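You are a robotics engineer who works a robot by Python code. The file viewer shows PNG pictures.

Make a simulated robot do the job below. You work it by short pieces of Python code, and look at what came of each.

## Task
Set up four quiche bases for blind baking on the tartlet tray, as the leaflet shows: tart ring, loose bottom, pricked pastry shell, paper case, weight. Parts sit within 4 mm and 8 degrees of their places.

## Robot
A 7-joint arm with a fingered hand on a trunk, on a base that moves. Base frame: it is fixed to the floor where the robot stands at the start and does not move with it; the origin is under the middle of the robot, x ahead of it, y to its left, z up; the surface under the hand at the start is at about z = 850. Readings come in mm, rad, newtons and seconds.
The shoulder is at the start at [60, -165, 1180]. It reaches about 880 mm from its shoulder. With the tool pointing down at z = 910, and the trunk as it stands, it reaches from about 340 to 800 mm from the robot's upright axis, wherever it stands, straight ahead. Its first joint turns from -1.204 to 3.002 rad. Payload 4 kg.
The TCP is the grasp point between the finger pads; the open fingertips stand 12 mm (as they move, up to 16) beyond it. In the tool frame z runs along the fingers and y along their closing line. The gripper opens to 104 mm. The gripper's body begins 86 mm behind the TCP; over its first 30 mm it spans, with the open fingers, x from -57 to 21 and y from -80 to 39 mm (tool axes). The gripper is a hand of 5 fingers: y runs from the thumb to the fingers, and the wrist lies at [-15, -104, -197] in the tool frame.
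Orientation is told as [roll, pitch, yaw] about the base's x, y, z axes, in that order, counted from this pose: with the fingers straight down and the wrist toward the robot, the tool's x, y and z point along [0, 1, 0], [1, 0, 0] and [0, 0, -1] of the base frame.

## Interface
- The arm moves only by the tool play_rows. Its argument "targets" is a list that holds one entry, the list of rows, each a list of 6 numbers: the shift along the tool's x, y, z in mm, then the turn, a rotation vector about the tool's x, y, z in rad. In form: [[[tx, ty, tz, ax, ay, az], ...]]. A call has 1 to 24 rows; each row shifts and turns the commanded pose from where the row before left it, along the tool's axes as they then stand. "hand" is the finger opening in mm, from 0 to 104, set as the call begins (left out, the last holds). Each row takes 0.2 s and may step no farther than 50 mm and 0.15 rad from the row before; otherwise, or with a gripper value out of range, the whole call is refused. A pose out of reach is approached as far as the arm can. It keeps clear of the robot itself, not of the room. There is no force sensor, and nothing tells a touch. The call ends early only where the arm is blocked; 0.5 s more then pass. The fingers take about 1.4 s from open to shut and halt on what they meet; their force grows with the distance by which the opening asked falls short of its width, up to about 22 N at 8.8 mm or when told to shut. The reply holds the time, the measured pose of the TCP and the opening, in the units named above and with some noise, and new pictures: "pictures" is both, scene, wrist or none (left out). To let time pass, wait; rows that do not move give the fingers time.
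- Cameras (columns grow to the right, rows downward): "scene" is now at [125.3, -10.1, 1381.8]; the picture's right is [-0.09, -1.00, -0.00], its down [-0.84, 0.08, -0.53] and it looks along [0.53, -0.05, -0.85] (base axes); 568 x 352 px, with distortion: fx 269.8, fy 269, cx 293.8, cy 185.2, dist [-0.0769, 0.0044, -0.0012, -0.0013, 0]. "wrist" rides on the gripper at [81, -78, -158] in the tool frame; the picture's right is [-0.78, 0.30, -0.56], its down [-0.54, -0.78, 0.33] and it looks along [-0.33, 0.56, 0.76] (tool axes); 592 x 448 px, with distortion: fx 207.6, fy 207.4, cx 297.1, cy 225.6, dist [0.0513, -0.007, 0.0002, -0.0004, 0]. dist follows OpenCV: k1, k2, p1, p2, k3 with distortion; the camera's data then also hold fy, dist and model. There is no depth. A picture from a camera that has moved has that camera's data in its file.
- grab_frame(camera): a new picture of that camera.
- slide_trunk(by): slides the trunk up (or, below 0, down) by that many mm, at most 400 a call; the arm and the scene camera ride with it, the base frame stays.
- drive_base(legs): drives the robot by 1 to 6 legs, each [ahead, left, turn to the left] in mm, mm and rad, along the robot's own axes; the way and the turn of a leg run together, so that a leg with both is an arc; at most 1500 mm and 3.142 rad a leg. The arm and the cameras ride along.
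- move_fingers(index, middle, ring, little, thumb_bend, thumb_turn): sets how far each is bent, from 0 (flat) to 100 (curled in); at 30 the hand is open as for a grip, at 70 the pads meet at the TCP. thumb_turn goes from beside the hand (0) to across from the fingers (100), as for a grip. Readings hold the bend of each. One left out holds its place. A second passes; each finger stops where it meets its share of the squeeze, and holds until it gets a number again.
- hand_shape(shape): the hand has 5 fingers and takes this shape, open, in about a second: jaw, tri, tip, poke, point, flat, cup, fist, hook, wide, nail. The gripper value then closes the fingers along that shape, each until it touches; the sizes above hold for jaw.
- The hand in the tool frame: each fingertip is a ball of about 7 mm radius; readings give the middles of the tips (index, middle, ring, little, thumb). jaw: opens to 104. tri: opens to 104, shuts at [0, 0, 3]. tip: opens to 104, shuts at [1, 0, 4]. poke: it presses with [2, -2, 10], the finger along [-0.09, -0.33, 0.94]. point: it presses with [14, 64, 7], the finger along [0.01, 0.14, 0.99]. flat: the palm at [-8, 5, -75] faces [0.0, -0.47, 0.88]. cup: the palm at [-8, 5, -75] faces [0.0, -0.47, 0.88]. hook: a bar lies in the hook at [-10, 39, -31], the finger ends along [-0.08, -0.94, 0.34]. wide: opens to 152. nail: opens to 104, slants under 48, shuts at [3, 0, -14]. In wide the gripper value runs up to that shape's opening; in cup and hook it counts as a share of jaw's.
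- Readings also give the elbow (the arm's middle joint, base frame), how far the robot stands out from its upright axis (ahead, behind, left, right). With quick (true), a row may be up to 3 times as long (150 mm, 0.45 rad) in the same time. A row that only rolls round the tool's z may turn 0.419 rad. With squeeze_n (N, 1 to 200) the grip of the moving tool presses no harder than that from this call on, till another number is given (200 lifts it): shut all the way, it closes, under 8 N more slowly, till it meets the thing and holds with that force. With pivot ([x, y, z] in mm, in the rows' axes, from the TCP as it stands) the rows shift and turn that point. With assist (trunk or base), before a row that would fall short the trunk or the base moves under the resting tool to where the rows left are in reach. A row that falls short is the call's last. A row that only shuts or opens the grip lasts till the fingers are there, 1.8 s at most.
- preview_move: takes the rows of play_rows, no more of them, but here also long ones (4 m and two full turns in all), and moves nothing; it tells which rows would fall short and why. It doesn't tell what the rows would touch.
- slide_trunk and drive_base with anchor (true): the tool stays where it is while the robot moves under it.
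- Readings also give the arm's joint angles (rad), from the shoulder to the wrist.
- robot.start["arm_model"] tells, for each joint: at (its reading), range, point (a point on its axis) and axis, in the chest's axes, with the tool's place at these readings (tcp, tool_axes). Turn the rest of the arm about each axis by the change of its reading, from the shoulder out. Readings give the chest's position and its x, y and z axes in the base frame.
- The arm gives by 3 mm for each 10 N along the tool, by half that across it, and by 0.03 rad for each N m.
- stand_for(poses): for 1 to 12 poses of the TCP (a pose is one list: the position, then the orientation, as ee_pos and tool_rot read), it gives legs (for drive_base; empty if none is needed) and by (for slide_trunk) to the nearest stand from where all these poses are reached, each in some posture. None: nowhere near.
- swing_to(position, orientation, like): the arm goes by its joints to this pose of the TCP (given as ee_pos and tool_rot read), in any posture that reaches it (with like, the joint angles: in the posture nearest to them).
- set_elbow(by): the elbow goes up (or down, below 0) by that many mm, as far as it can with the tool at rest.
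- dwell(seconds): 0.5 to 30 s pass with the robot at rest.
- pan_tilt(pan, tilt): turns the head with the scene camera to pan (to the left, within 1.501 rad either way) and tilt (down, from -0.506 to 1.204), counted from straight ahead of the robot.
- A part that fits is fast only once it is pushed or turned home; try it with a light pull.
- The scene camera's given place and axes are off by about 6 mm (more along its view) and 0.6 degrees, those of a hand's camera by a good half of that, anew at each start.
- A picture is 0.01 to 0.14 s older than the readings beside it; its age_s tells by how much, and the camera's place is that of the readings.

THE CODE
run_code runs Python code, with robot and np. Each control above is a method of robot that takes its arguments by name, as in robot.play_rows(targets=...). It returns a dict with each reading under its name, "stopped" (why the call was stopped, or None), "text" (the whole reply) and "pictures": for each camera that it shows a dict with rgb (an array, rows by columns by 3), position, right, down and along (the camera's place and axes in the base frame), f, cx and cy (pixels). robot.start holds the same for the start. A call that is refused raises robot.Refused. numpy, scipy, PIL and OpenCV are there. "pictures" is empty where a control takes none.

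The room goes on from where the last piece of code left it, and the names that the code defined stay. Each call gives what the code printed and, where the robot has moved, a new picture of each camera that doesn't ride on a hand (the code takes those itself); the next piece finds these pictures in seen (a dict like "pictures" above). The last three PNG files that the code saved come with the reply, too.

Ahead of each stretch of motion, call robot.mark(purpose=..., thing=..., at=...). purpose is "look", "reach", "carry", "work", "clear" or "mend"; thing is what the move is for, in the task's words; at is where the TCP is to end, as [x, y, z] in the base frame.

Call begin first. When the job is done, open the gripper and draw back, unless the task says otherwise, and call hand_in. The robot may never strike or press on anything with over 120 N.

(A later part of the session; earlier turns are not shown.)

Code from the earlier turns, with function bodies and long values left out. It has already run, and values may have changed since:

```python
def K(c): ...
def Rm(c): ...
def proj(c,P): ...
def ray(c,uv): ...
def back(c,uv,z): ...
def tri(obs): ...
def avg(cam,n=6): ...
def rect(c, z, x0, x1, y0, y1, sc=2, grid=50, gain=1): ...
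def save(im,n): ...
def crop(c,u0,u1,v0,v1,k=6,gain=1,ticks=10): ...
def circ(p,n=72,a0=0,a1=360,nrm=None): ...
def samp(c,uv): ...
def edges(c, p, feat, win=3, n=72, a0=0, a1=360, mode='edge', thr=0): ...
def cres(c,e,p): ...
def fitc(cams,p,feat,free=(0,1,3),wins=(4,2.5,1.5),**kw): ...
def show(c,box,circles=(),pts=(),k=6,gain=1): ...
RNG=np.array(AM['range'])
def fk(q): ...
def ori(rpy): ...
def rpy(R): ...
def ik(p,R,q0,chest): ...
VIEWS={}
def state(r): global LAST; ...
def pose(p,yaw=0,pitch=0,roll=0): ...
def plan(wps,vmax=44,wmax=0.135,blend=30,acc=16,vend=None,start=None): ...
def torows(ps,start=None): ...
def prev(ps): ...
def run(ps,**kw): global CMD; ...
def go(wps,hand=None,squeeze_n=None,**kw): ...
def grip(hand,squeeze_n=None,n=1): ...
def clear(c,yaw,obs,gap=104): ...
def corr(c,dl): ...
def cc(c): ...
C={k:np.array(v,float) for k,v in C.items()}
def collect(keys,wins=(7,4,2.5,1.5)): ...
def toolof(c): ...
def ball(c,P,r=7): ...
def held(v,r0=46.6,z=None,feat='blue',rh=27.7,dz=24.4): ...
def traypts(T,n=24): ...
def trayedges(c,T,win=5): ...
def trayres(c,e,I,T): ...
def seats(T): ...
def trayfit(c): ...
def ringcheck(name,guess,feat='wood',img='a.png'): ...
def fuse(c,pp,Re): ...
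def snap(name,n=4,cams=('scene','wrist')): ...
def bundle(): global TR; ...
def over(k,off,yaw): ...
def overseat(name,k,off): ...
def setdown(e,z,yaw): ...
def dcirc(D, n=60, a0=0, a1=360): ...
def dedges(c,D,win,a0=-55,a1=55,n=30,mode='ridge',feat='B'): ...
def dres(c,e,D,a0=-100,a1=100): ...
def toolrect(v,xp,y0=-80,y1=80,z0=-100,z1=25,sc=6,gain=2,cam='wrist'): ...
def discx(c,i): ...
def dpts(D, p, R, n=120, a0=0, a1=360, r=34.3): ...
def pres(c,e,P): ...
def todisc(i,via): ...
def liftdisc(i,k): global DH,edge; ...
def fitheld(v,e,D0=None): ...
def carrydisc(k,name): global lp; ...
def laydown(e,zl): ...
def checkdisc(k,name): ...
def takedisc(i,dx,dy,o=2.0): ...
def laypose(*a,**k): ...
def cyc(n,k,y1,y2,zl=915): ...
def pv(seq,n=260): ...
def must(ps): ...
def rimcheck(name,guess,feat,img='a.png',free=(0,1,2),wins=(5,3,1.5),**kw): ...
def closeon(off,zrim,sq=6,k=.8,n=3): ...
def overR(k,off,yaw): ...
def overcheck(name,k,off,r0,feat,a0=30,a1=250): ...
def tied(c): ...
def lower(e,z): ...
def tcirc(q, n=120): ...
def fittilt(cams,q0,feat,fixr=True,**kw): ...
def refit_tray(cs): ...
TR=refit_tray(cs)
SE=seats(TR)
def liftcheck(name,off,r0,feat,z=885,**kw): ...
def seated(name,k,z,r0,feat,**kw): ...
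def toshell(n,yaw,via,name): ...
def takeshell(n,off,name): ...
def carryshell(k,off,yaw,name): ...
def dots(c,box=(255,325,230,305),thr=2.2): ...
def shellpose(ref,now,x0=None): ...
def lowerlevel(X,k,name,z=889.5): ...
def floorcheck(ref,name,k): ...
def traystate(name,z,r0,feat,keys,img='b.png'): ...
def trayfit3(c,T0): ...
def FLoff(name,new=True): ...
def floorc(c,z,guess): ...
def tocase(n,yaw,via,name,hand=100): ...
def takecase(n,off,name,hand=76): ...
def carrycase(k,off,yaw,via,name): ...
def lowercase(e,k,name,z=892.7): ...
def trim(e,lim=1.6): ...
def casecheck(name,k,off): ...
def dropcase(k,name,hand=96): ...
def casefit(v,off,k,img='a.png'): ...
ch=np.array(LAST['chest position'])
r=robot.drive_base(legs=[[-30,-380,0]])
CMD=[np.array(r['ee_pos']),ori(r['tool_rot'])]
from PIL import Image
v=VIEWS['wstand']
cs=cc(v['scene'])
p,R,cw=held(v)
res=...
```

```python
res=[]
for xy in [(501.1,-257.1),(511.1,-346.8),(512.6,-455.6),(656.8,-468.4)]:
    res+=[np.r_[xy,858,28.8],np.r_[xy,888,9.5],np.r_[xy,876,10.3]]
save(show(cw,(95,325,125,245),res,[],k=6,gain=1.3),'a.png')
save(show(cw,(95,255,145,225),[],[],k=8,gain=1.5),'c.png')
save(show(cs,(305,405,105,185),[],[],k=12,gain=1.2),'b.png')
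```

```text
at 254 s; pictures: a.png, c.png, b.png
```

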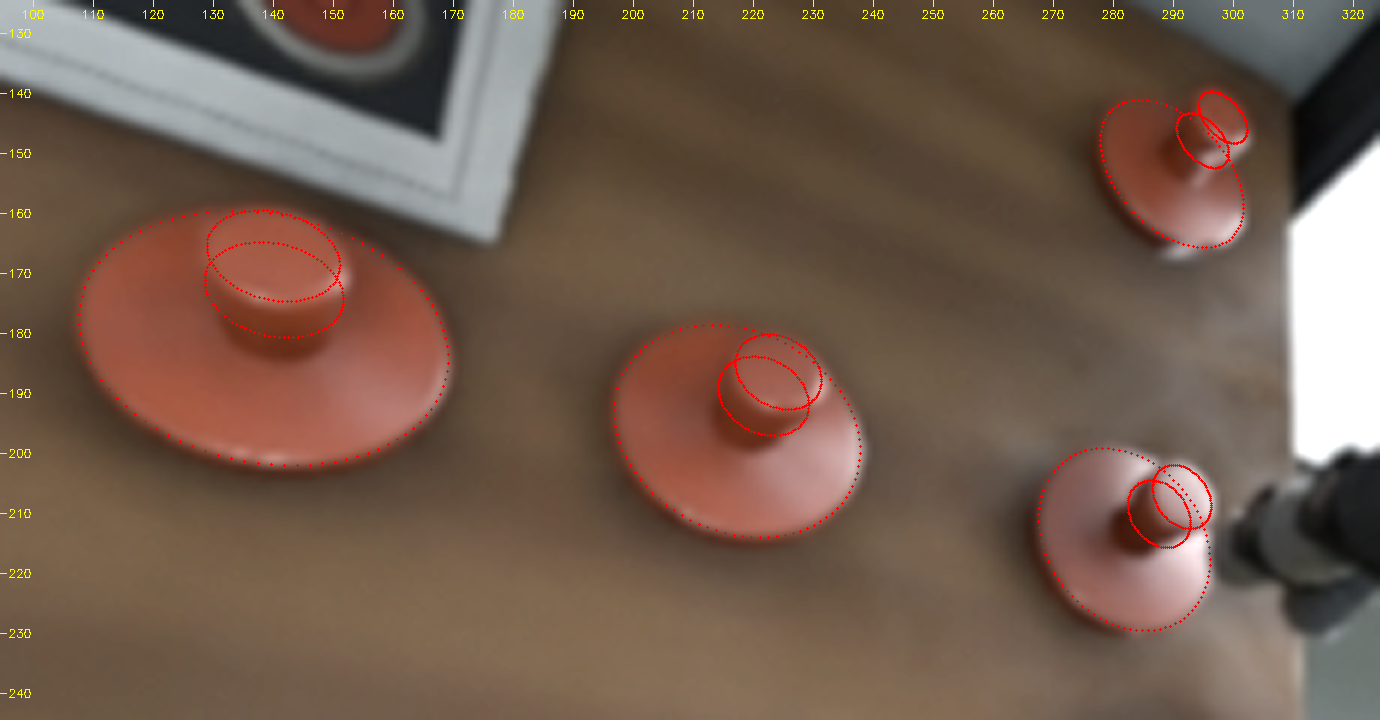

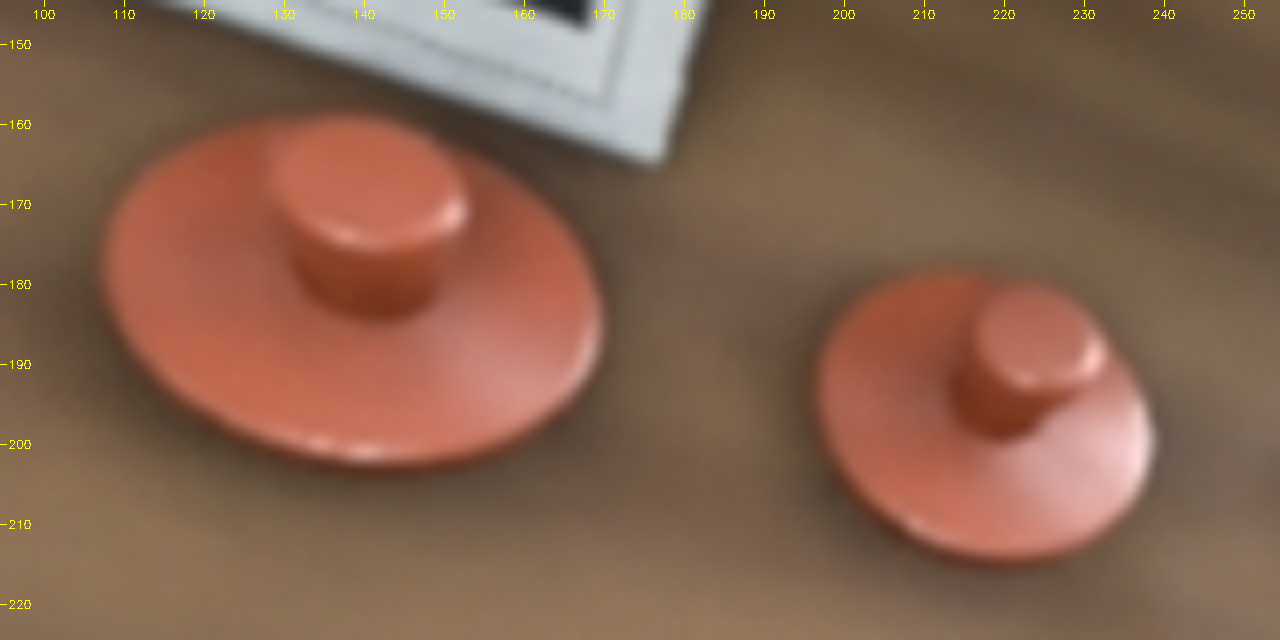

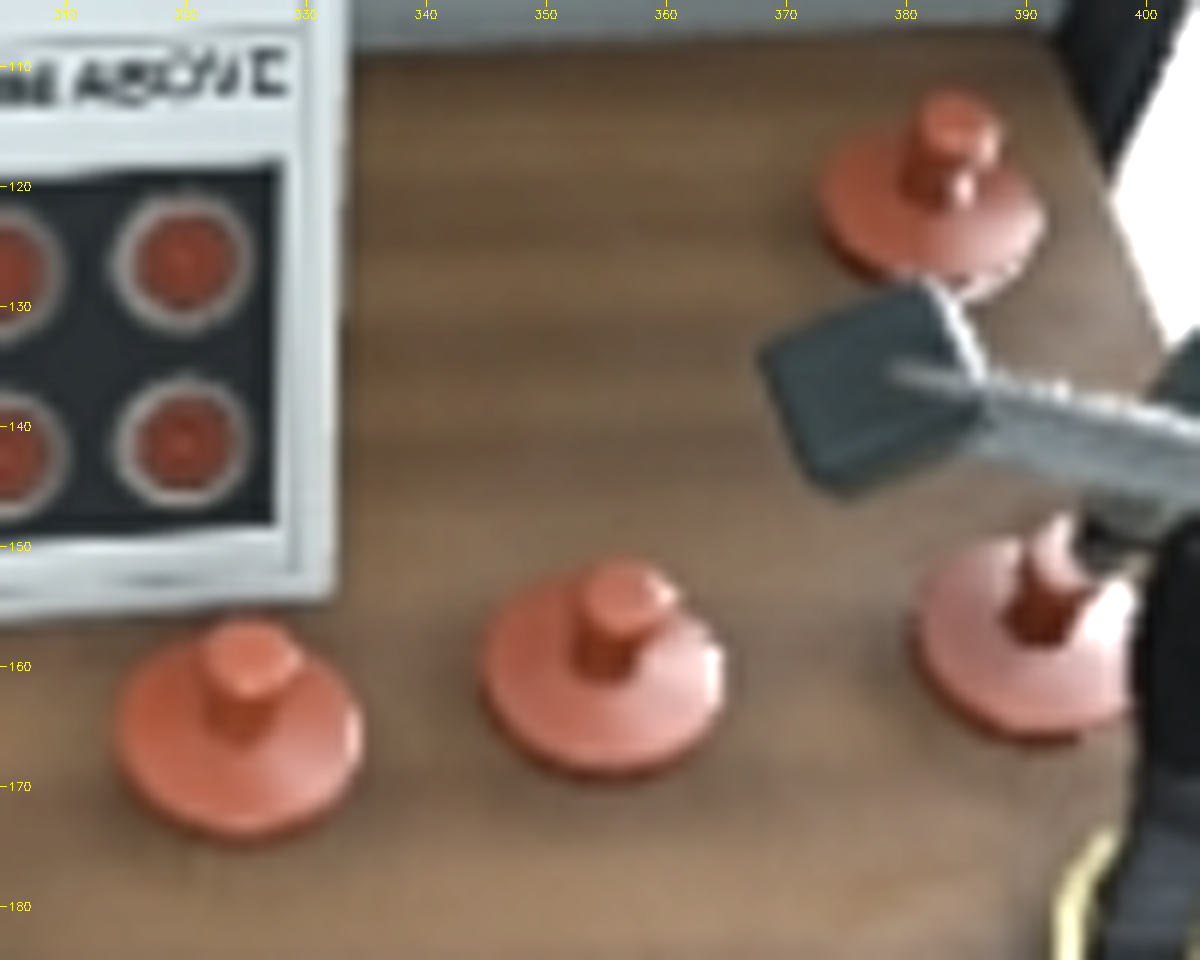

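```python
WP={'w0':np.array([500.4,-256.7]),'w1':np.array([510.3,-346.7]),'w2':np.array([511.8,-455.5]),'w3':np.array([655.8,-468.0])}
GO=np.array([-1.0,1.0])   # stem's place in the tool frame when gripped
def overW(xy,yaw,off=GO):
    R=ori([0,0,np.radians(yaw)]);return np.array(xy)-(R@np.r_[off[:2],0])[:2]
yaw=-15
t=overW(WP['w3'],yaw)
ps=plan([pose([t[0]-35,t[1]+8,950],yaw),pose([*t,915],yaw)],vmax=44,acc=14,vend=8,blend=25)
must(ps)
robot.mark(purpose='reach',thing='weight',at=[*t,879])
r=run(ps,hand=40)
print(r['fingertips'])
v=snap('w3h',3);p,R,c=held(v)
q,E,m=fitc([c],[*WP['w3'],858,28.8],'wt',free=(0,1),wins=(4,2,1.5))
print(q.round(1),m,'in tool',(R.T@(q[:3]-p)).round(1),'p',p.round(1))
save(show(c,(200,390,180,370),[q,np.r_[q[:2],888,10],np.r_[q[:2],866,9]],E,k=5,gain=1.4),'a.png')
```

```text
10 every row is in reach
t 257.3 pos [ 656.3 -464.9  914.1] rpy [  0.1  -0.1 -14.9] gap 40.2 q [ 1.42  0.72 -1.88  0.96 -1.92  0.64 -2.35] elbow [ 255. -491. 1233.] stopped None
   err [ 1.2  1.9 -0.9] [ 0.08 -0.14  0.1 ]
[[8.5, 25.9, 4.2], [-9.2, 27.3, 2.8], [-24.4, -7.6, -55.0], [-35.9, -7.7, -60.7], [0.4, -27.6, 3.4]]
[ 658.  -469.   858.    28.8] 0.1782846541537286 in tool [-4.2  2.2 56.2] p [ 656.9 -464.4  914.2]
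at 257 s; pictures: scene, a.png
```

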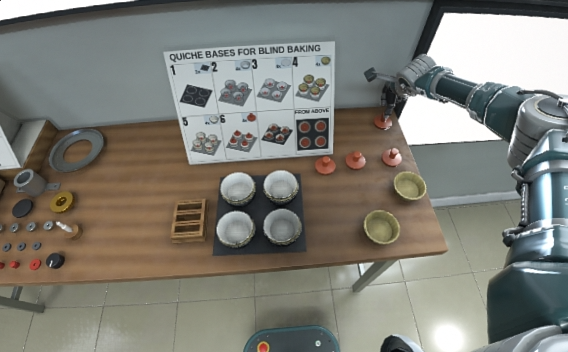

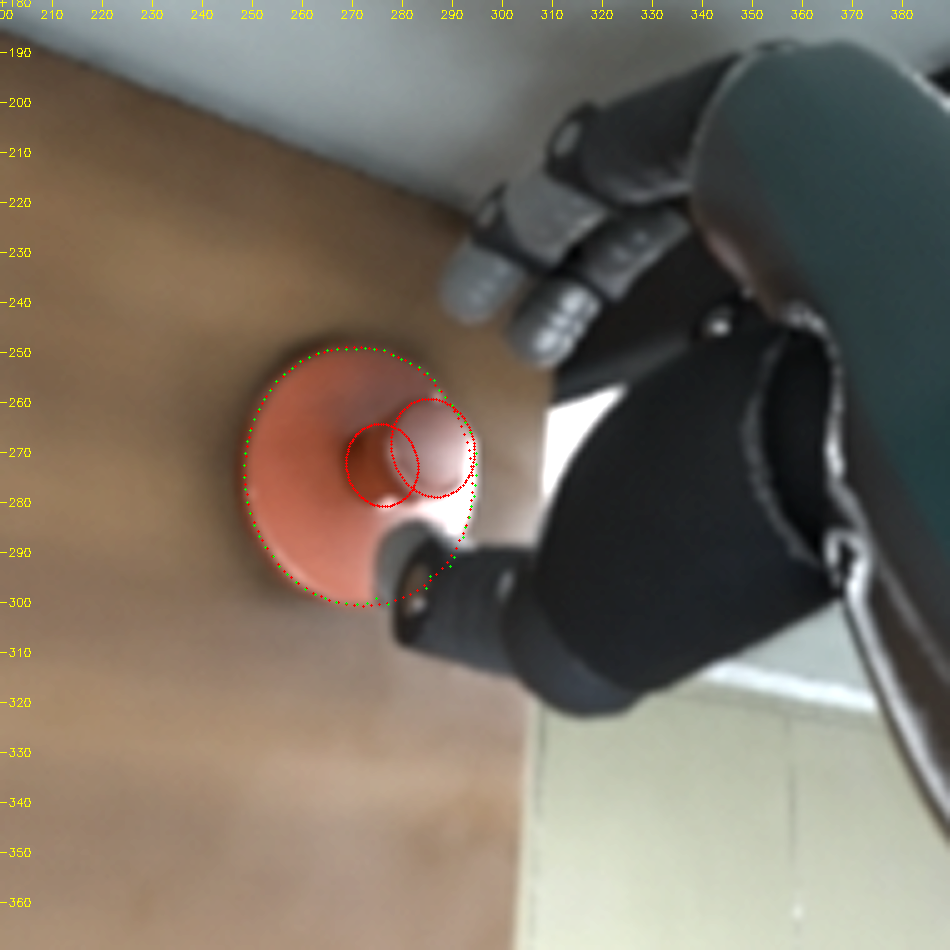

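```python
GO=np.array([-0.4,1.0])
off=R.T@(q[:3]-p)
d=(R@np.r_[off[:2]-GO,0])[:2]*0.9
pp=CMD[0].copy();pp[:2]+=d;m_=pp.copy();m_[2]=898;pp[2]=879.5
go([(m_,CMD[1]),(pp,CMD[1])],vmax=14,acc=8,vend=5,blend=8)
v=snap('w3d',2);p,R,c=held(v)
q,E,m=fitc([c],q,'wt',free=(0,1),wins=(4,2,1.5))
print(q.round(1),m,'in tool',(R.T@(q[:3]-p)).round(1),'p',p.round(1))
save(show(c,(200,390,180,370),[q,np.r_[q[:2],888,10],np.r_[q[:2],866,9]],E,k=5,gain=1.4),'a.png')
```

```text
t 258.4 pos [ 655.9 -470.3  879.2] rpy [  0.1   0.  -14.9] gap 40.2 q [ 1.35  0.68 -1.87  0.87 -1.9   0.57 -2.38] elbow [ 259. -484. 1213.] stopped None
   err [ 0.7  0.1 -0.3] [ 0.11 -0.03  0.1 ]
[ 657.6 -468.9  858.    28.8] 0.2083049742702764 in tool [ 0.7  1.5 20.4] p [ 656.  -469.3  878.4]
at 258 s; pictures: scene, a.png
```

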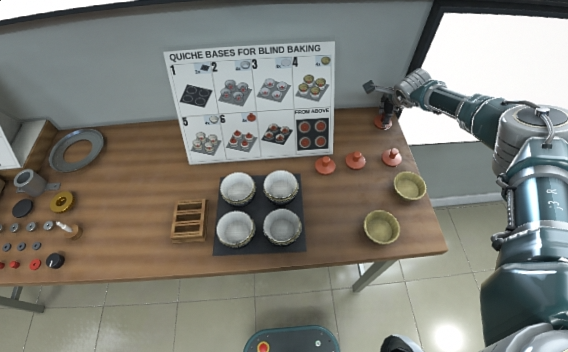

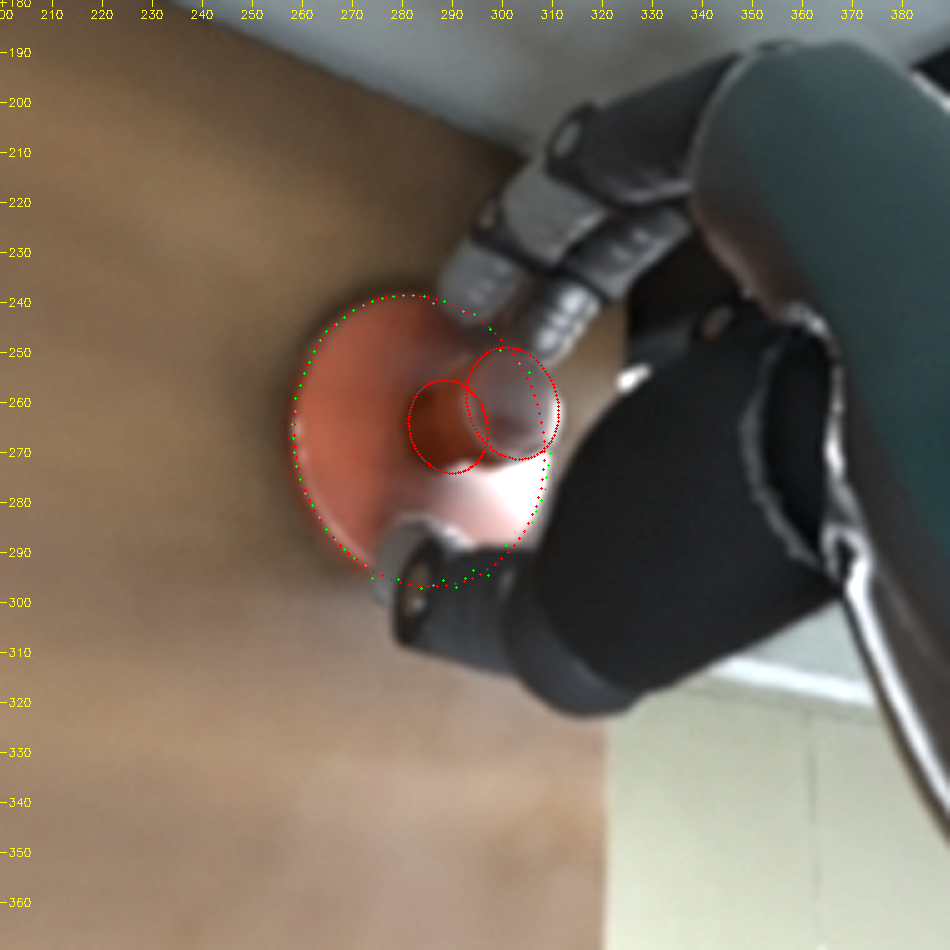

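```python
r=grip(4,squeeze_n=10,n=1)
v=snap('w3g',2);p,R,c=held(v)
q,E,m=fitc([c],q,'wt',free=(0,1),wins=(4,2,1.5))
print(q.round(1),m,'in tool',(R.T@(q[:3]-p)).round(1),'p',p.round(1))
save(show(c,(200,390,180,370),[q,np.r_[q[:2],888,10],np.r_[q[:2],866,9]],E,k=5,gain=1.4),'a.png')
```

```text
t 260.3 pos [ 655.8 -470.7  879.1] rpy [  0.1  -0.1 -15. ] gap 12.2 q [ 1.35  0.68 -1.87  0.87 -1.9   0.57 -2.38] elbow [ 259. -484. 1213.] stopped None
   err [ 0.6 -0.3 -0.4] [ 0.08 -0.14 -0.01]
   tips [[8.8, 10.8, 3.7], [-9.4, 12.2, 4.3], [-25.3, -6.8, -60.4], [-36.1, -6.6, -66.5], [0.6, -15.3, 3.6]] bend [67.0, 67.0, 98.0, 99.0, 65.0, 100.0]
[ 656.6 -468.8  858.    28.8] 0.2058067286908096 in tool [ 1.   0.4 20.3] p [ 655.9 -469.7  878.3]
at 260 s; pictures: scene, a.png
```

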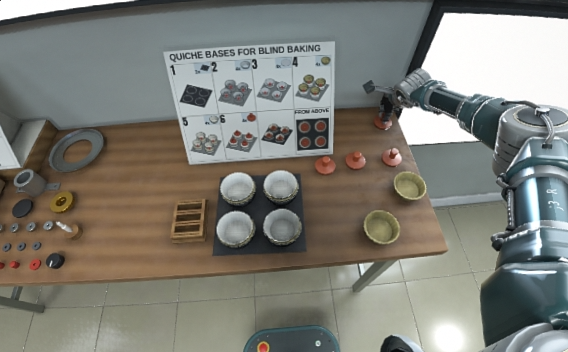

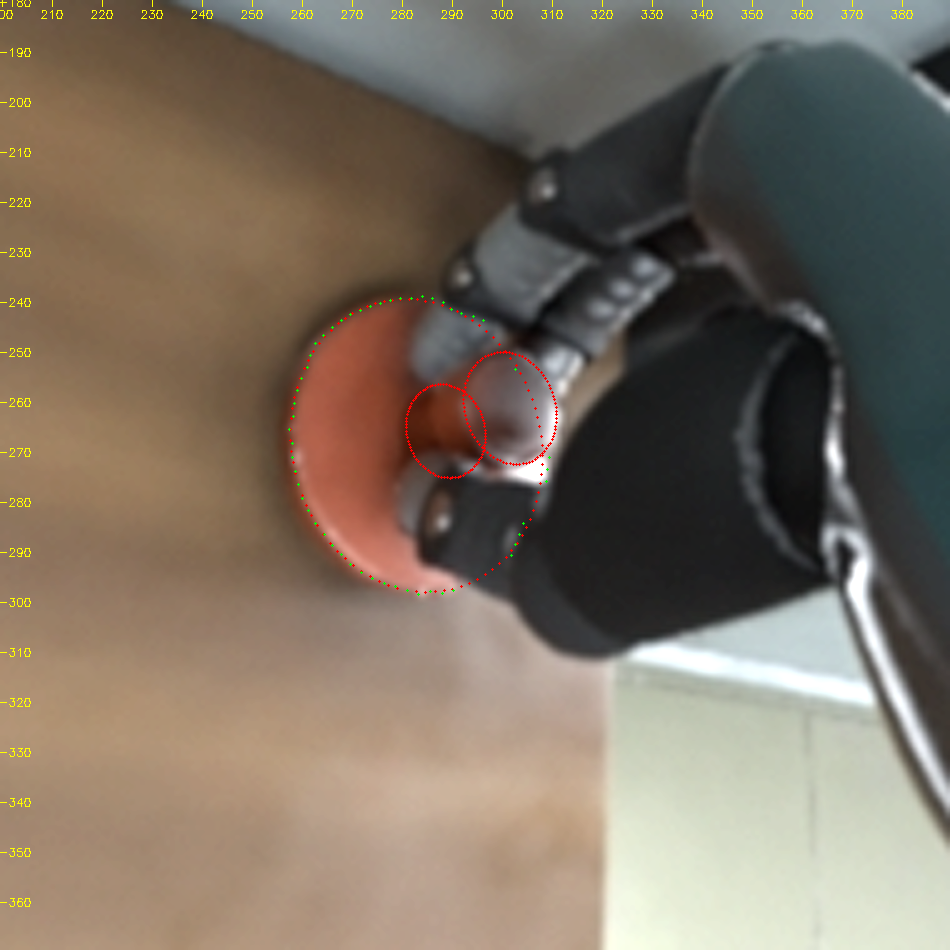

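```python
robot.mark(purpose='carry',thing='weight',at=[*SE['FL'],889.5])
p0=CMD[0].copy()
ps=plan([(p0+[0,0,22],CMD[1]),pose([p0[0]-25,p0[1]+12,935],-15)],vmax=25,acc=6,vend=12,blend=12)
must(ps);r=run(ps);print(r['fingertips'])
def wcheck(name,dz=20.3,img='a.png'):
    v=snap(name,3);p,R,c=held(v)
    g=np.r_[p+R@[0.8,0.5,dz],28.8]
    q,E,m=fitc([c],g,'wt',free=(0,1,2),wins=(4,2,1.5))
    q2,E2,m2=fitc([c],g,'wt',free=(0,1),wins=(4,2,1.5))
    qt,Et,mt=fittilt([c],q,'wt')
    print('free z',q.round(1),m.round(2),'tool',(R.T@(q[:3]-p)).round(1),'| fixed z',q2.round(1),'tool',(R.T@(q2[:3]-p)).round(1),'| tilt',qt[:3].round(1),qt[4:].round(3),mt.round(2),'p',p.round(1))
    save(show(c,(200,390,180,370),[q2,np.r_[q2[:2],q2[2]+30,10]],E2,k=5,gain=1.4),img)
    return p,R,c,q2
p,R,c,q=wcheck('w3l')
```

```text
5 every row is in reach
t 261.8 pos [ 630.3 -458.5  933.5] rpy [  0.   -0.1 -15. ] gap 11.8 q [ 1.48  0.82 -1.91  1.17 -2.02  0.69 -2.2 ] elbow [ 235. -518. 1254.] stopped None
   err [ 0.1 -0.1 -1.5] [-0.03 -0.11 -0.01]
[[9.8, 11.3, 4.1], [-9.2, 11.4, 3.4], [-24.8, -3.9, -65.0], [-37.1, -6.6, -71.0], [0.6, -15.3, 3.6]]
free z [ 630.7 -457.8  912.1   28.8] 0.22 tool [ 0.5  0.9 21.2] | fixed z [ 630.4 -457.5  913.    28.8] tool [ 0.7  0.6 20.3] | tilt [ 631.1 -458.5  912.4] [ 0.04  -0.097] 0.23 p [ 629.7 -458.1  933.3]
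at 262 s; pictures: scene, a.png
```

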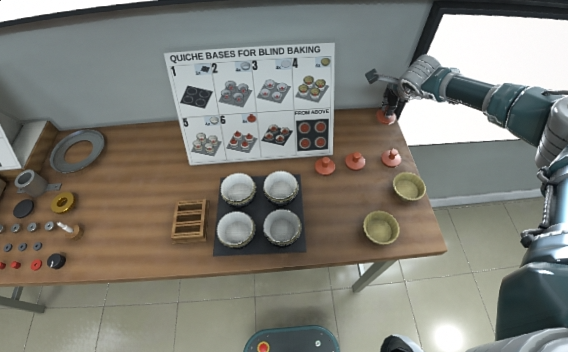

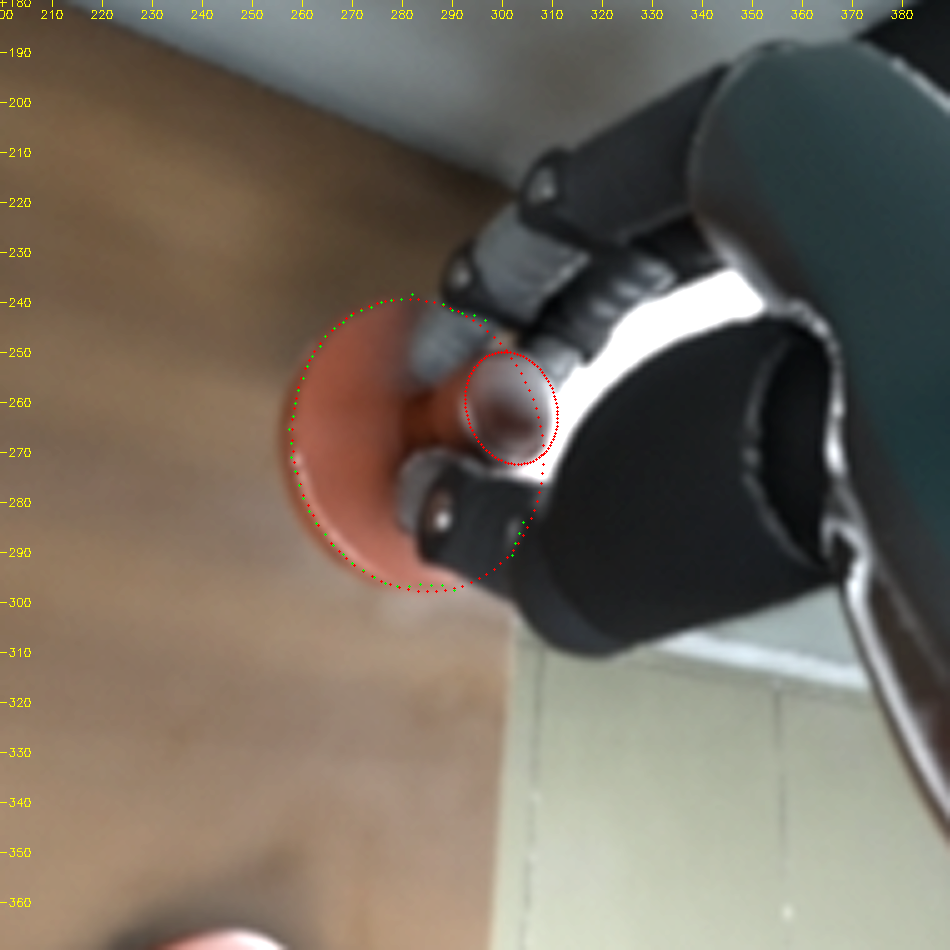

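```python
CO={'FL':np.array([0.6,-1.0]),'FR':np.array([1.0,-0.3]),'NL':np.array([-0.5,-1.3]),'NR':np.array([-0.2,-0.2])}
WT={k:SE[k]+CO[k] for k in SE}
yaw=-15;woff=np.array([0.7,0.6])
t=overW(WT['FL'],yaw,woff)
ps=plan([pose([505,-375,950],yaw),pose([440,-130,952],yaw),pose([*t,945],yaw),pose([*t,915],yaw)],vmax=44,acc=14,vend=6,blend=25)
must(ps);r=run(ps);print(r['fingertips'])
p,R,c,q=wcheck('w3o')
qc,E,m=fitc([c],[*WT['FL'],885.8,42.7],'B',free=(0,1),wins=(4,2.5,1.5));print('case',qc.round(1),m.round(2),len(E[0]),'weight-target',(q[:2]-WT['FL']).round(1),'weight-case',(q[:2]-qc[:2]).round(1))
save(show(c,(200,390,180,370),[q,qc],E,k=5,gain=1.2),'a.png')
```

```text
17 every row is in reach
t 266.2 pos [432.  -14.3 915.2] rpy [  0.1  -0.1 -14.9] gap 11.8 q [ 1.34  0.13 -1.85  1.69 -2.45  1.54 -1.16] elbow [ 318. -309. 1205.] stopped None
   err [-1.8  0.5  0.2] [ 0.08 -0.14  0.1 ]
[[9.6, 10.7, 4.4], [-7.0, 12.5, 4.3], [-24.8, -3.9, -65.0], [-37.1, -6.6, -71.0], [0.6, -15.3, 3.6]]
free z [432.1 -11.6 897.4  28.8] 0.29 tool [ 1.8 -0.8 17.5] | fixed z [432.9 -12.7 894.6  28.8] tool [ 1.   0.2 20.3] | tilt [432.5 -12.2 896.7] [ 0.031 -0.023] 0.26 p [432.4 -13.6 914.9]
case [434.9 -16.6 885.8  42.7] 0.3 55 weight-target [-1.7  1.6] weight-case [-2.1  3.9]
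at 266 s; pictures: scene, a.png
```

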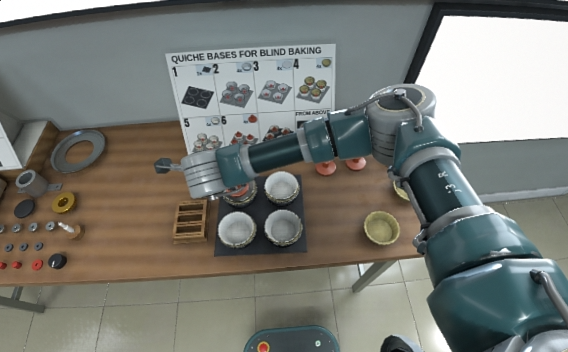

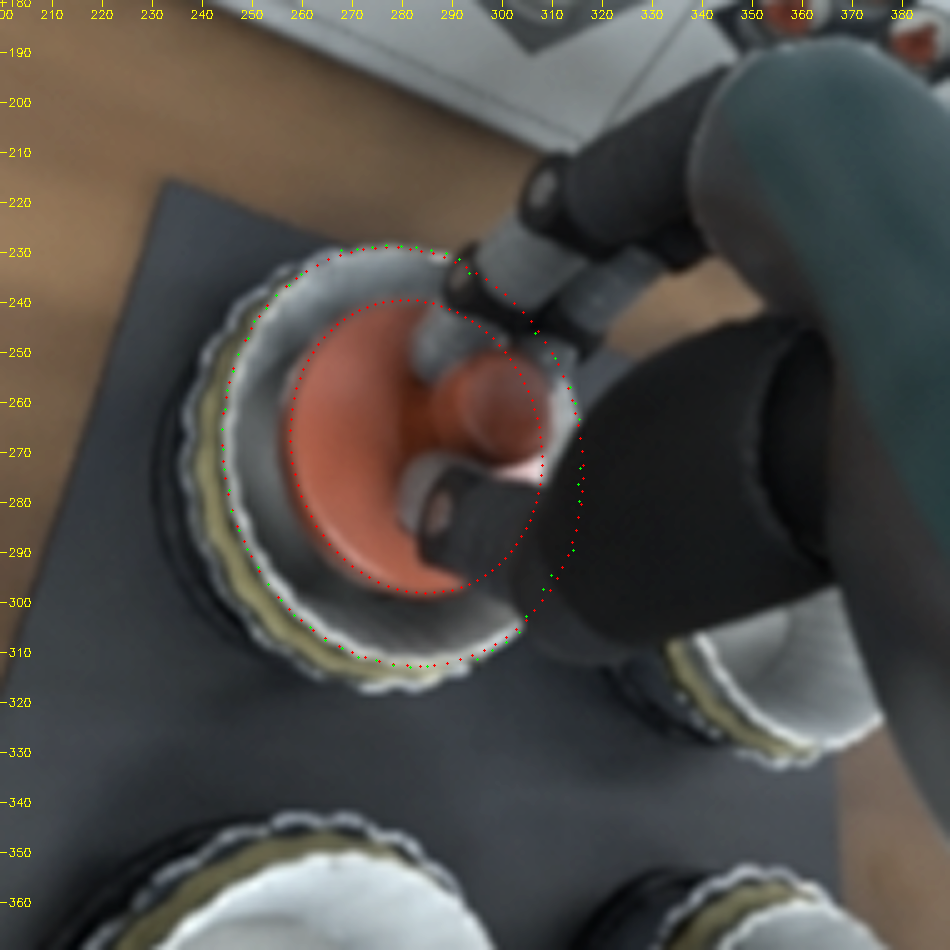

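```python
e=np.array([-1.6,2.6])
pp=CMD[0].copy();pp[:2]-=e;m_=pp.copy();m_[2]=904;pp[2]=889.0
go([(m_,CMD[1]),(pp,CMD[1])],vmax=9,acc=6,vend=3,blend=4)
p,R,c,q=wcheck('w3s')
qc,E,m=fitc([c],[*WT['FL'],885.8,42.7],'B',free=(0,1),wins=(4,2.5,1.5));print('case',qc.round(1),m.round(2),len(E[0]),'weight-target',(q[:2]-WT['FL']).round(1),'weight-case',(q[:2]-qc[:2]).round(1))
print(LAST['fingertips'])
save(show(c,(200,390,180,370),[q,qc],E,k=5,gain=1.3),'a.png')
```

```text
t 267.5 pos [437.2 -15.8 888.5] rpy [  0.   -0.1 -15. ] gap 11.9 q [ 1.31  0.12 -1.88  1.64 -2.49  1.49 -1.15] elbow [ 320. -306. 1187.] stopped None
   err [ 1.8  1.6 -0.5] [-0.03 -0.11 -0.01]
free z [438.  -16.8 865.8  28.8] 0.4 tool [-0.9  1.  22.5] | fixed z [437.4 -16.1 868.   28.8] tool [-0.4  0.3 20.3] | tilt [438.5 -17.7 865.2] [ 0.026 -0.094] 0.29 p [437.2 -15.7 888.3]
case [436.6 -15.8 885.8  42.7] 0.22 57 weight-target [ 2.9 -1.8] weight-case [ 0.9 -0.3]
[[9.6, 10.7, 4.4], [-7.0, 12.5, 4.3], [-24.8, -3.9, -65.0], [-37.1, -6.6, -71.0], [0.6, -15.3, 3.6]]
at 267 s; pictures: scene, a.png
```

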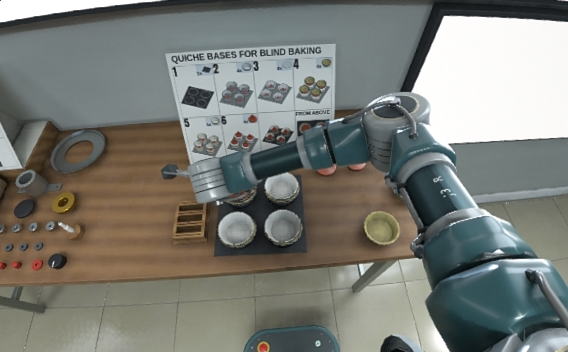

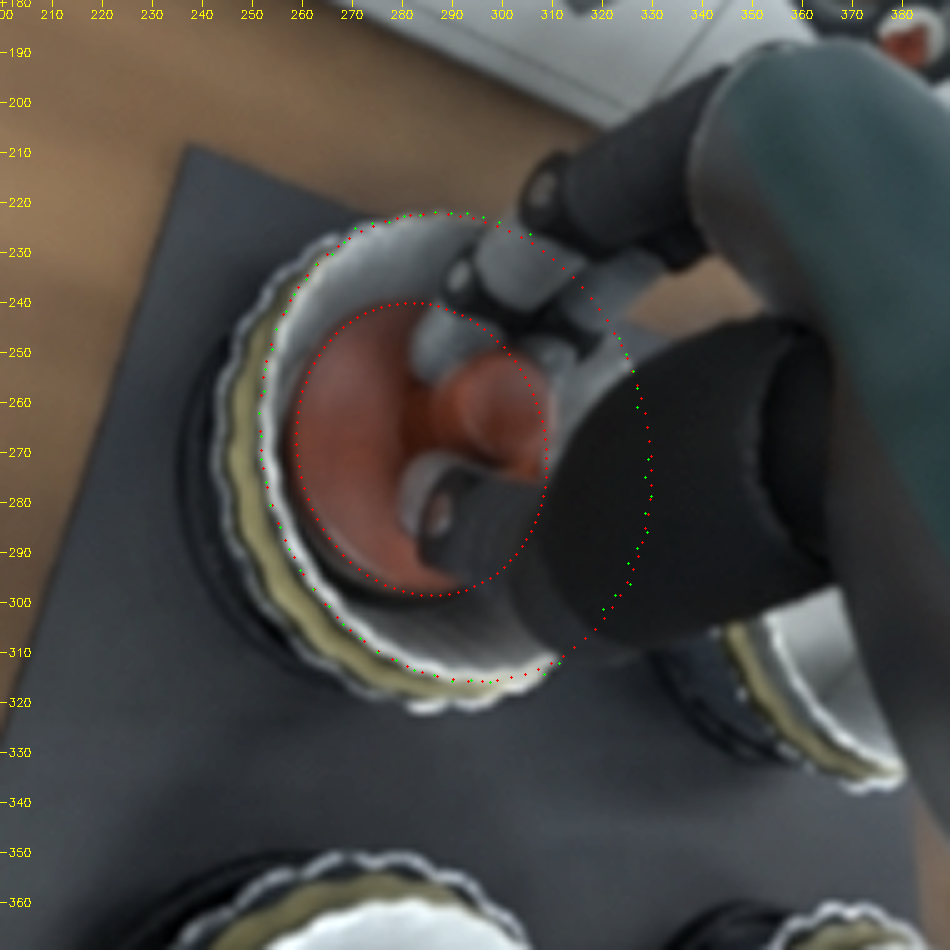

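```python
print(TR)
for nm in ['w3o','w3s']:
    p_,R_,c_=held(VIEWS[nm])
    try: print(nm,trayfit(c_))
    except Exception as ex: print(ex)
save(show(c,(130,400,170,447),[q,qc],E,k=4,gain=1.5),'a.png')
```

```text
[375.61918477 -67.65933533  -0.0347381  848.27429345 112.94478077]
w3o (array([ 0.47189692, -1.47973347]), [8, 21, 0, 4])
w3s (array([ 1.37480432, -0.66588438]), [8, 19, 0, 3])
at 267 s; pictures: a.png
```

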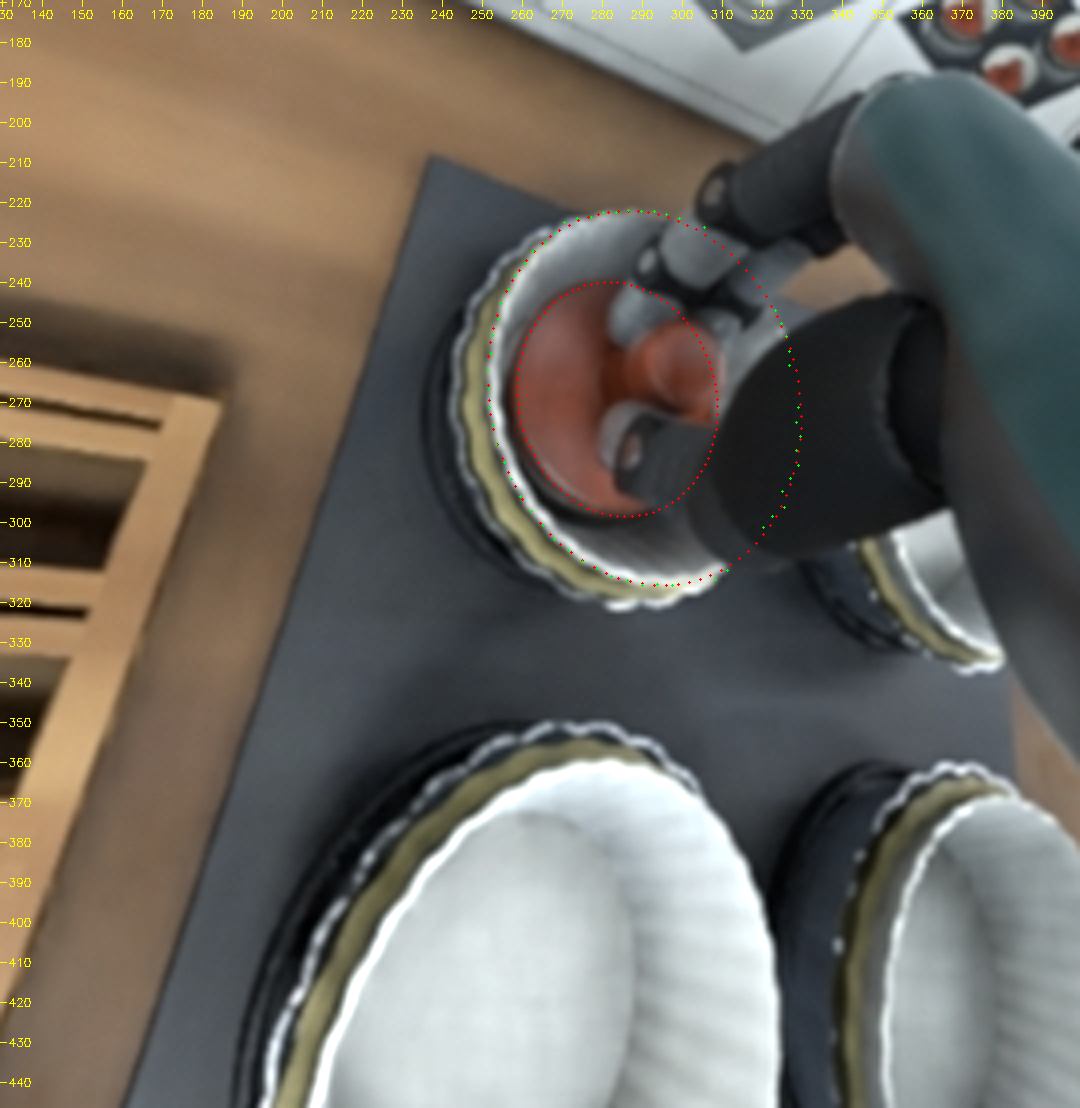

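```python
run([(CMD[0]+[-2.2,1.2,-0.5],CMD[1])])
def seatcheck(name,k,woff):
    p,R,c,q=wcheck(name)
    qc,E,m=fitc([c],[*WT[k],885.8,42.7],'B',free=(0,1),wins=(4,2.5,1.5))
    ts,n=trayfit(c);wh=(p+R@np.r_[woff,20.3])[:2]
    print('tray shift',ts.round(1),n,'case-seat',(qc[:2]-SE[k]-ts).round(1),m.round(2),'weight-seat fit',(q[:2]-SE[k]-ts).round(1),'hand',(wh-SE[k]-ts).round(1),'tips',LAST['fingertips'])
    save(show(c,(200,390,180,370),[q,qc],E,k=5,gain=1.4),'a.png')
    return (q[:2]+wh)/2-SE[k]-ts,qc[:2]-SE[k]-ts
seatcheck('w3s2','FL',woff)
```

```text
t 268.1 pos [434.1 -16.  889.5] rpy [  0.1  -0.1 -14.9] gap 11.9 q [ 1.31  0.12 -1.88  1.65 -2.49  1.5  -1.15] elbow [ 320. -306. 1187.] stopped None
   err [0.9 0.2 1. ] [ 0.08 -0.14  0.1 ]
free z [435.1 -16.7 866.2  28.8] 0.31 tool [-1.   1.3 22.8] | fixed z [434.5 -15.8 868.7  28.8] tool [-0.3  0.4 20.3] | tilt [435.7 -17.7 865. ] [ 0.029 -0.078] 0.28 p [434.1 -15.5 889. ]
tray shift [ 0.6 -1.2] [9, 20, 0, 2] case-seat [-0.8 -1.5] 0.31 weight-seat fit [-0.1 -1.3] hand [ 0.3 -0.4] tips [[9.6, 10.7, 4.4], [-7.0, 12.5, 4.3], [-24.8, -3.9, -65.0], [-37.1, -6.6, -71.0], [0.6, -15.3, 3.6]]
at 268 s; pictures: scene, a.png
```

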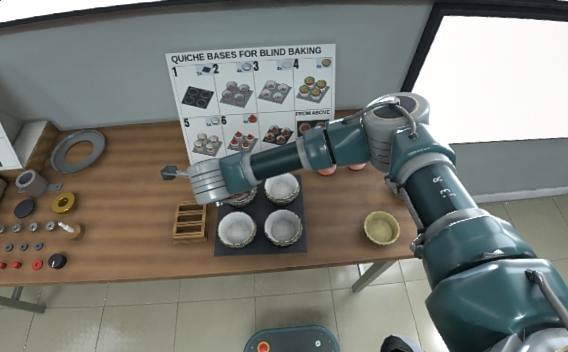

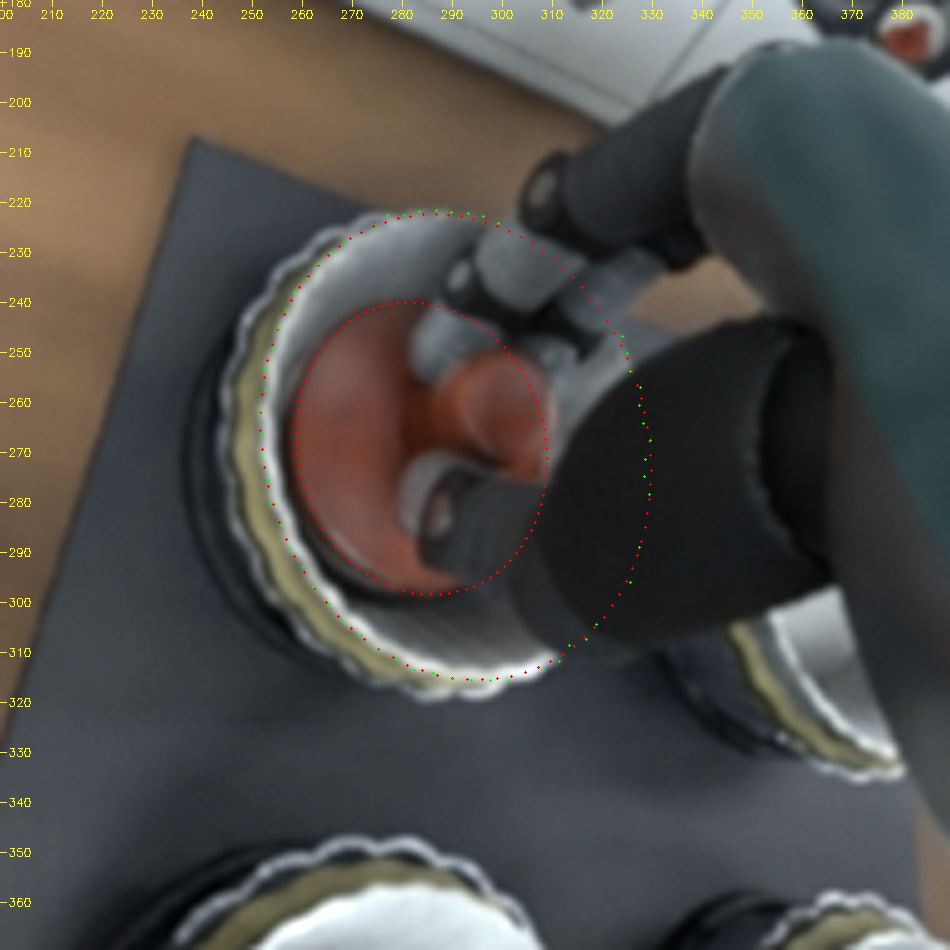

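```python
def release_to(nxt,yaw,via=()):
    robot.mark(purpose='clear',thing='weight',at=[*CMD[0][:2],925])
    grip(38,n=1)
    t=overW(WP[nxt],yaw,GO)
    p0=CMD[0].copy()
    wps=[(np.r_[p0[:2],935],CMD[1])]+[pose(x,yaw) for x in via]+[pose([*t,940],yaw),pose([*t,912],yaw)]
    ps=plan(wps,vmax=44,acc=11,vend=8,blend=20)
    must(ps)
    robot.mark(purpose='reach',thing='weight',at=[*t,879.5])
    return run(ps)
def wlook(k,name):
    v=snap(name,3);p,R,c=held(v)
    q,E,m=fitc([c],[*WP[k],858,28.8],'wt',free=(0,1),wins=(4,2,1.5))
    off=R.T@(q[:3]-p)
    print(q.round(1),m.round(2),'in tool',off.round(1),'p',p.round(1))
    save(show(c,(200,390,180,370),[q,np.r_[q[:2],888,10],np.r_[q[:2],866,9]],E,k=4,gain=1.4),'a.png')
    return off,R,q
def wstate(name,keys,img='b.png'):
    cs=cc(VIEWS[name]['scene']);T=refit_tray(cs);S_=seats(T);res=[]
    for k in SE:
        q,E,m=fitc([cs],[*S_[k],885.8,42.7],'B',wins=(2.5,1.5));s=f'{k} case {(q[:2]-S_[k]).round(1)} r{q[3]:.1f} m{m:.2f} n{len(E[0])}';res.append(q)
        if k in keys:
            q,E,m=fitc([cs],[*S_[k],868,28.8],'wt',free=(0,1),wins=(2.5,1.5));s+=f' | weight {(q[:2]-S_[k]).round(1)} m{m:.2f} n{len(E[0])}';res+=[q,np.r_[q[:2],898,10]]
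        print(s)
    u,w_=proj(cs,np.r_[T[:2],860])[0].astype(int);save(show(cs,(u-60,u+60,w_-55,w_+55),res,k=9,gain=1.2),img)
r=release_to('w2',-15,via=[(445,-150,945),(490,-380,945)])
off,R,q=wlook('w2','w2h')
wstate('w2h',['FL'])
```

```text
t 269.8 pos [433.1 -15.9 889.4] rpy [  0.1  -0.1 -14.9] gap 35.6 q [ 1.31  0.12 -1.88  1.65 -2.49  1.5  -1.14] elbow [ 318. -307. 1192.] stopped None
   err [-0.1  0.3  0.9] [ 0.08 -0.14  0.1 ]
   tips [[9.6, 25.9, 4.5], [-8.2, 25.2, 3.6], [-24.1, -7.9, -57.1], [-36.0, -7.9, -62.6], [-0.2, -25.3, 3.3]] bend [55.0, 56.0, 96.0, 97.0, 57.0, 100.0]
16 every row is in reach
t 273.6 pos [ 512.4 -454.3  912.2] rpy [  0.1  -0.1 -14.9] gap 37.6 q [ 1.46  1.11 -1.95  1.67 -2.38  0.77 -1.86] elbow [ 157. -580. 1260.] stopped None
   err [1.5 0.6 0.2] [ 0.08 -0.14  0.1 ]
[ 512.7 -455.9  858.    28.8] 0.31 in tool [-1.9  0.4 55.8] p [ 512.7 -454.1  913.9]
tray [375.582 -67.908  -0.034 848.274 112.945] [12, 22, 24, 24]
FL case [ 3.8 -2.8] r43.3 m0.11 n63 | weight [-1.1 -0.2] m0.30 n48
FR case [2.  0.1] r42.8 m0.14 n70
NL case [-0.5 -1.2] r43.0 m0.11 n72
NR case [-0.4  1. ] r43.0 m0.15 n67
at 274 s; pictures: scene, a.png, b.png
```

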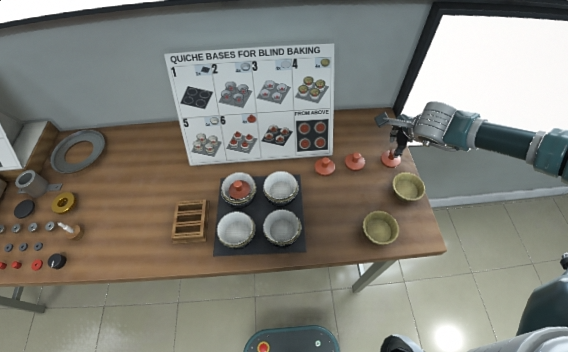

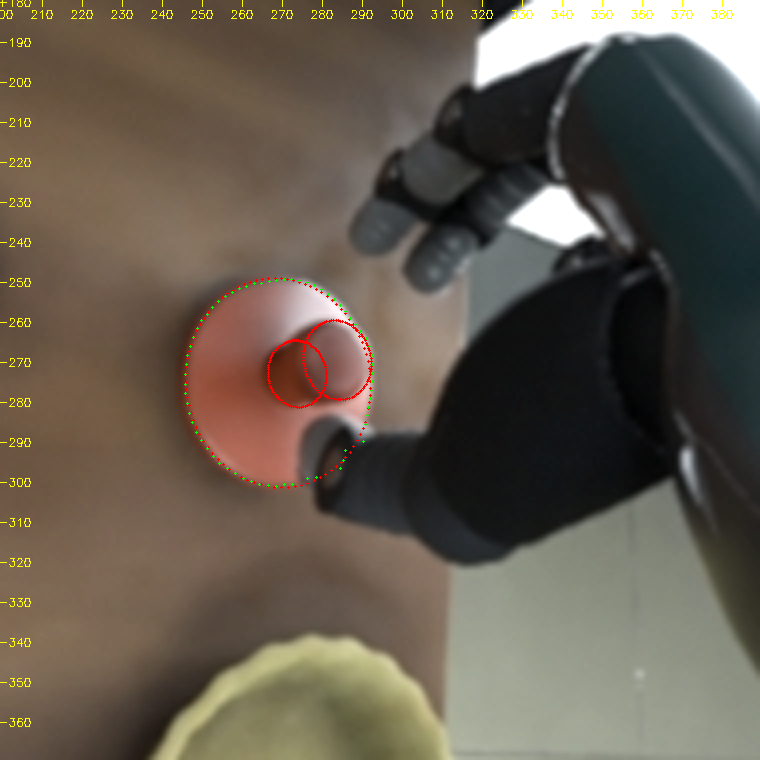

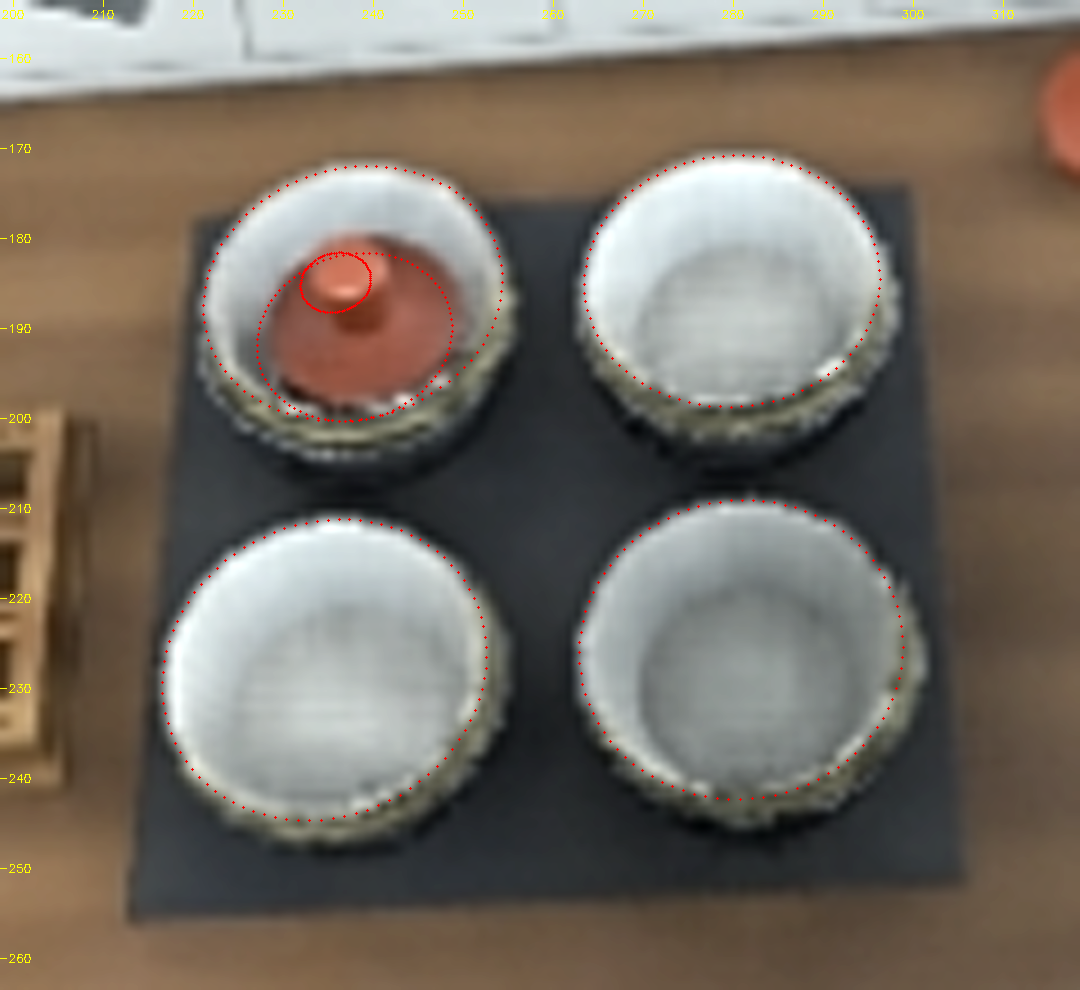

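```python
v=snap('w2h_b',8,cams=('scene',))
def rimg(c,xy,z,half=62,k=6):
    return rect(c,xy,z,half,k) if False else None
ims=[]
for nm in ['wstand','w2h_b']:
    cs=cc(VIEWS[nm]['scene']);T=refit_tray(cs);S_=seats(T)
    u,w_=proj(cs,np.r_[S_['FL'],870])[0]
    im=show(cs,(int(u)-26,int(u)+26,int(w_)-25,int(w_)+25),[],[],k=13,gain=1.15);ims.append(np.array(im))
    print(u,w_)
save(np.hstack(ims),'a.png')
```

```text
(c, z, x0, x1, y0, y1, sc=2, grid=50, gain=1)
tray [375.63  -68.065  -0.035 848.274 112.945] [12, 23, 24, 23]
237.66728703436507 189.37839084105644
tray [375.626 -67.88   -0.034 848.274 112.945] [11, 23, 24, 24]
237.7011656136391 190.04973295572591
at 274 s; pictures: a.png
```

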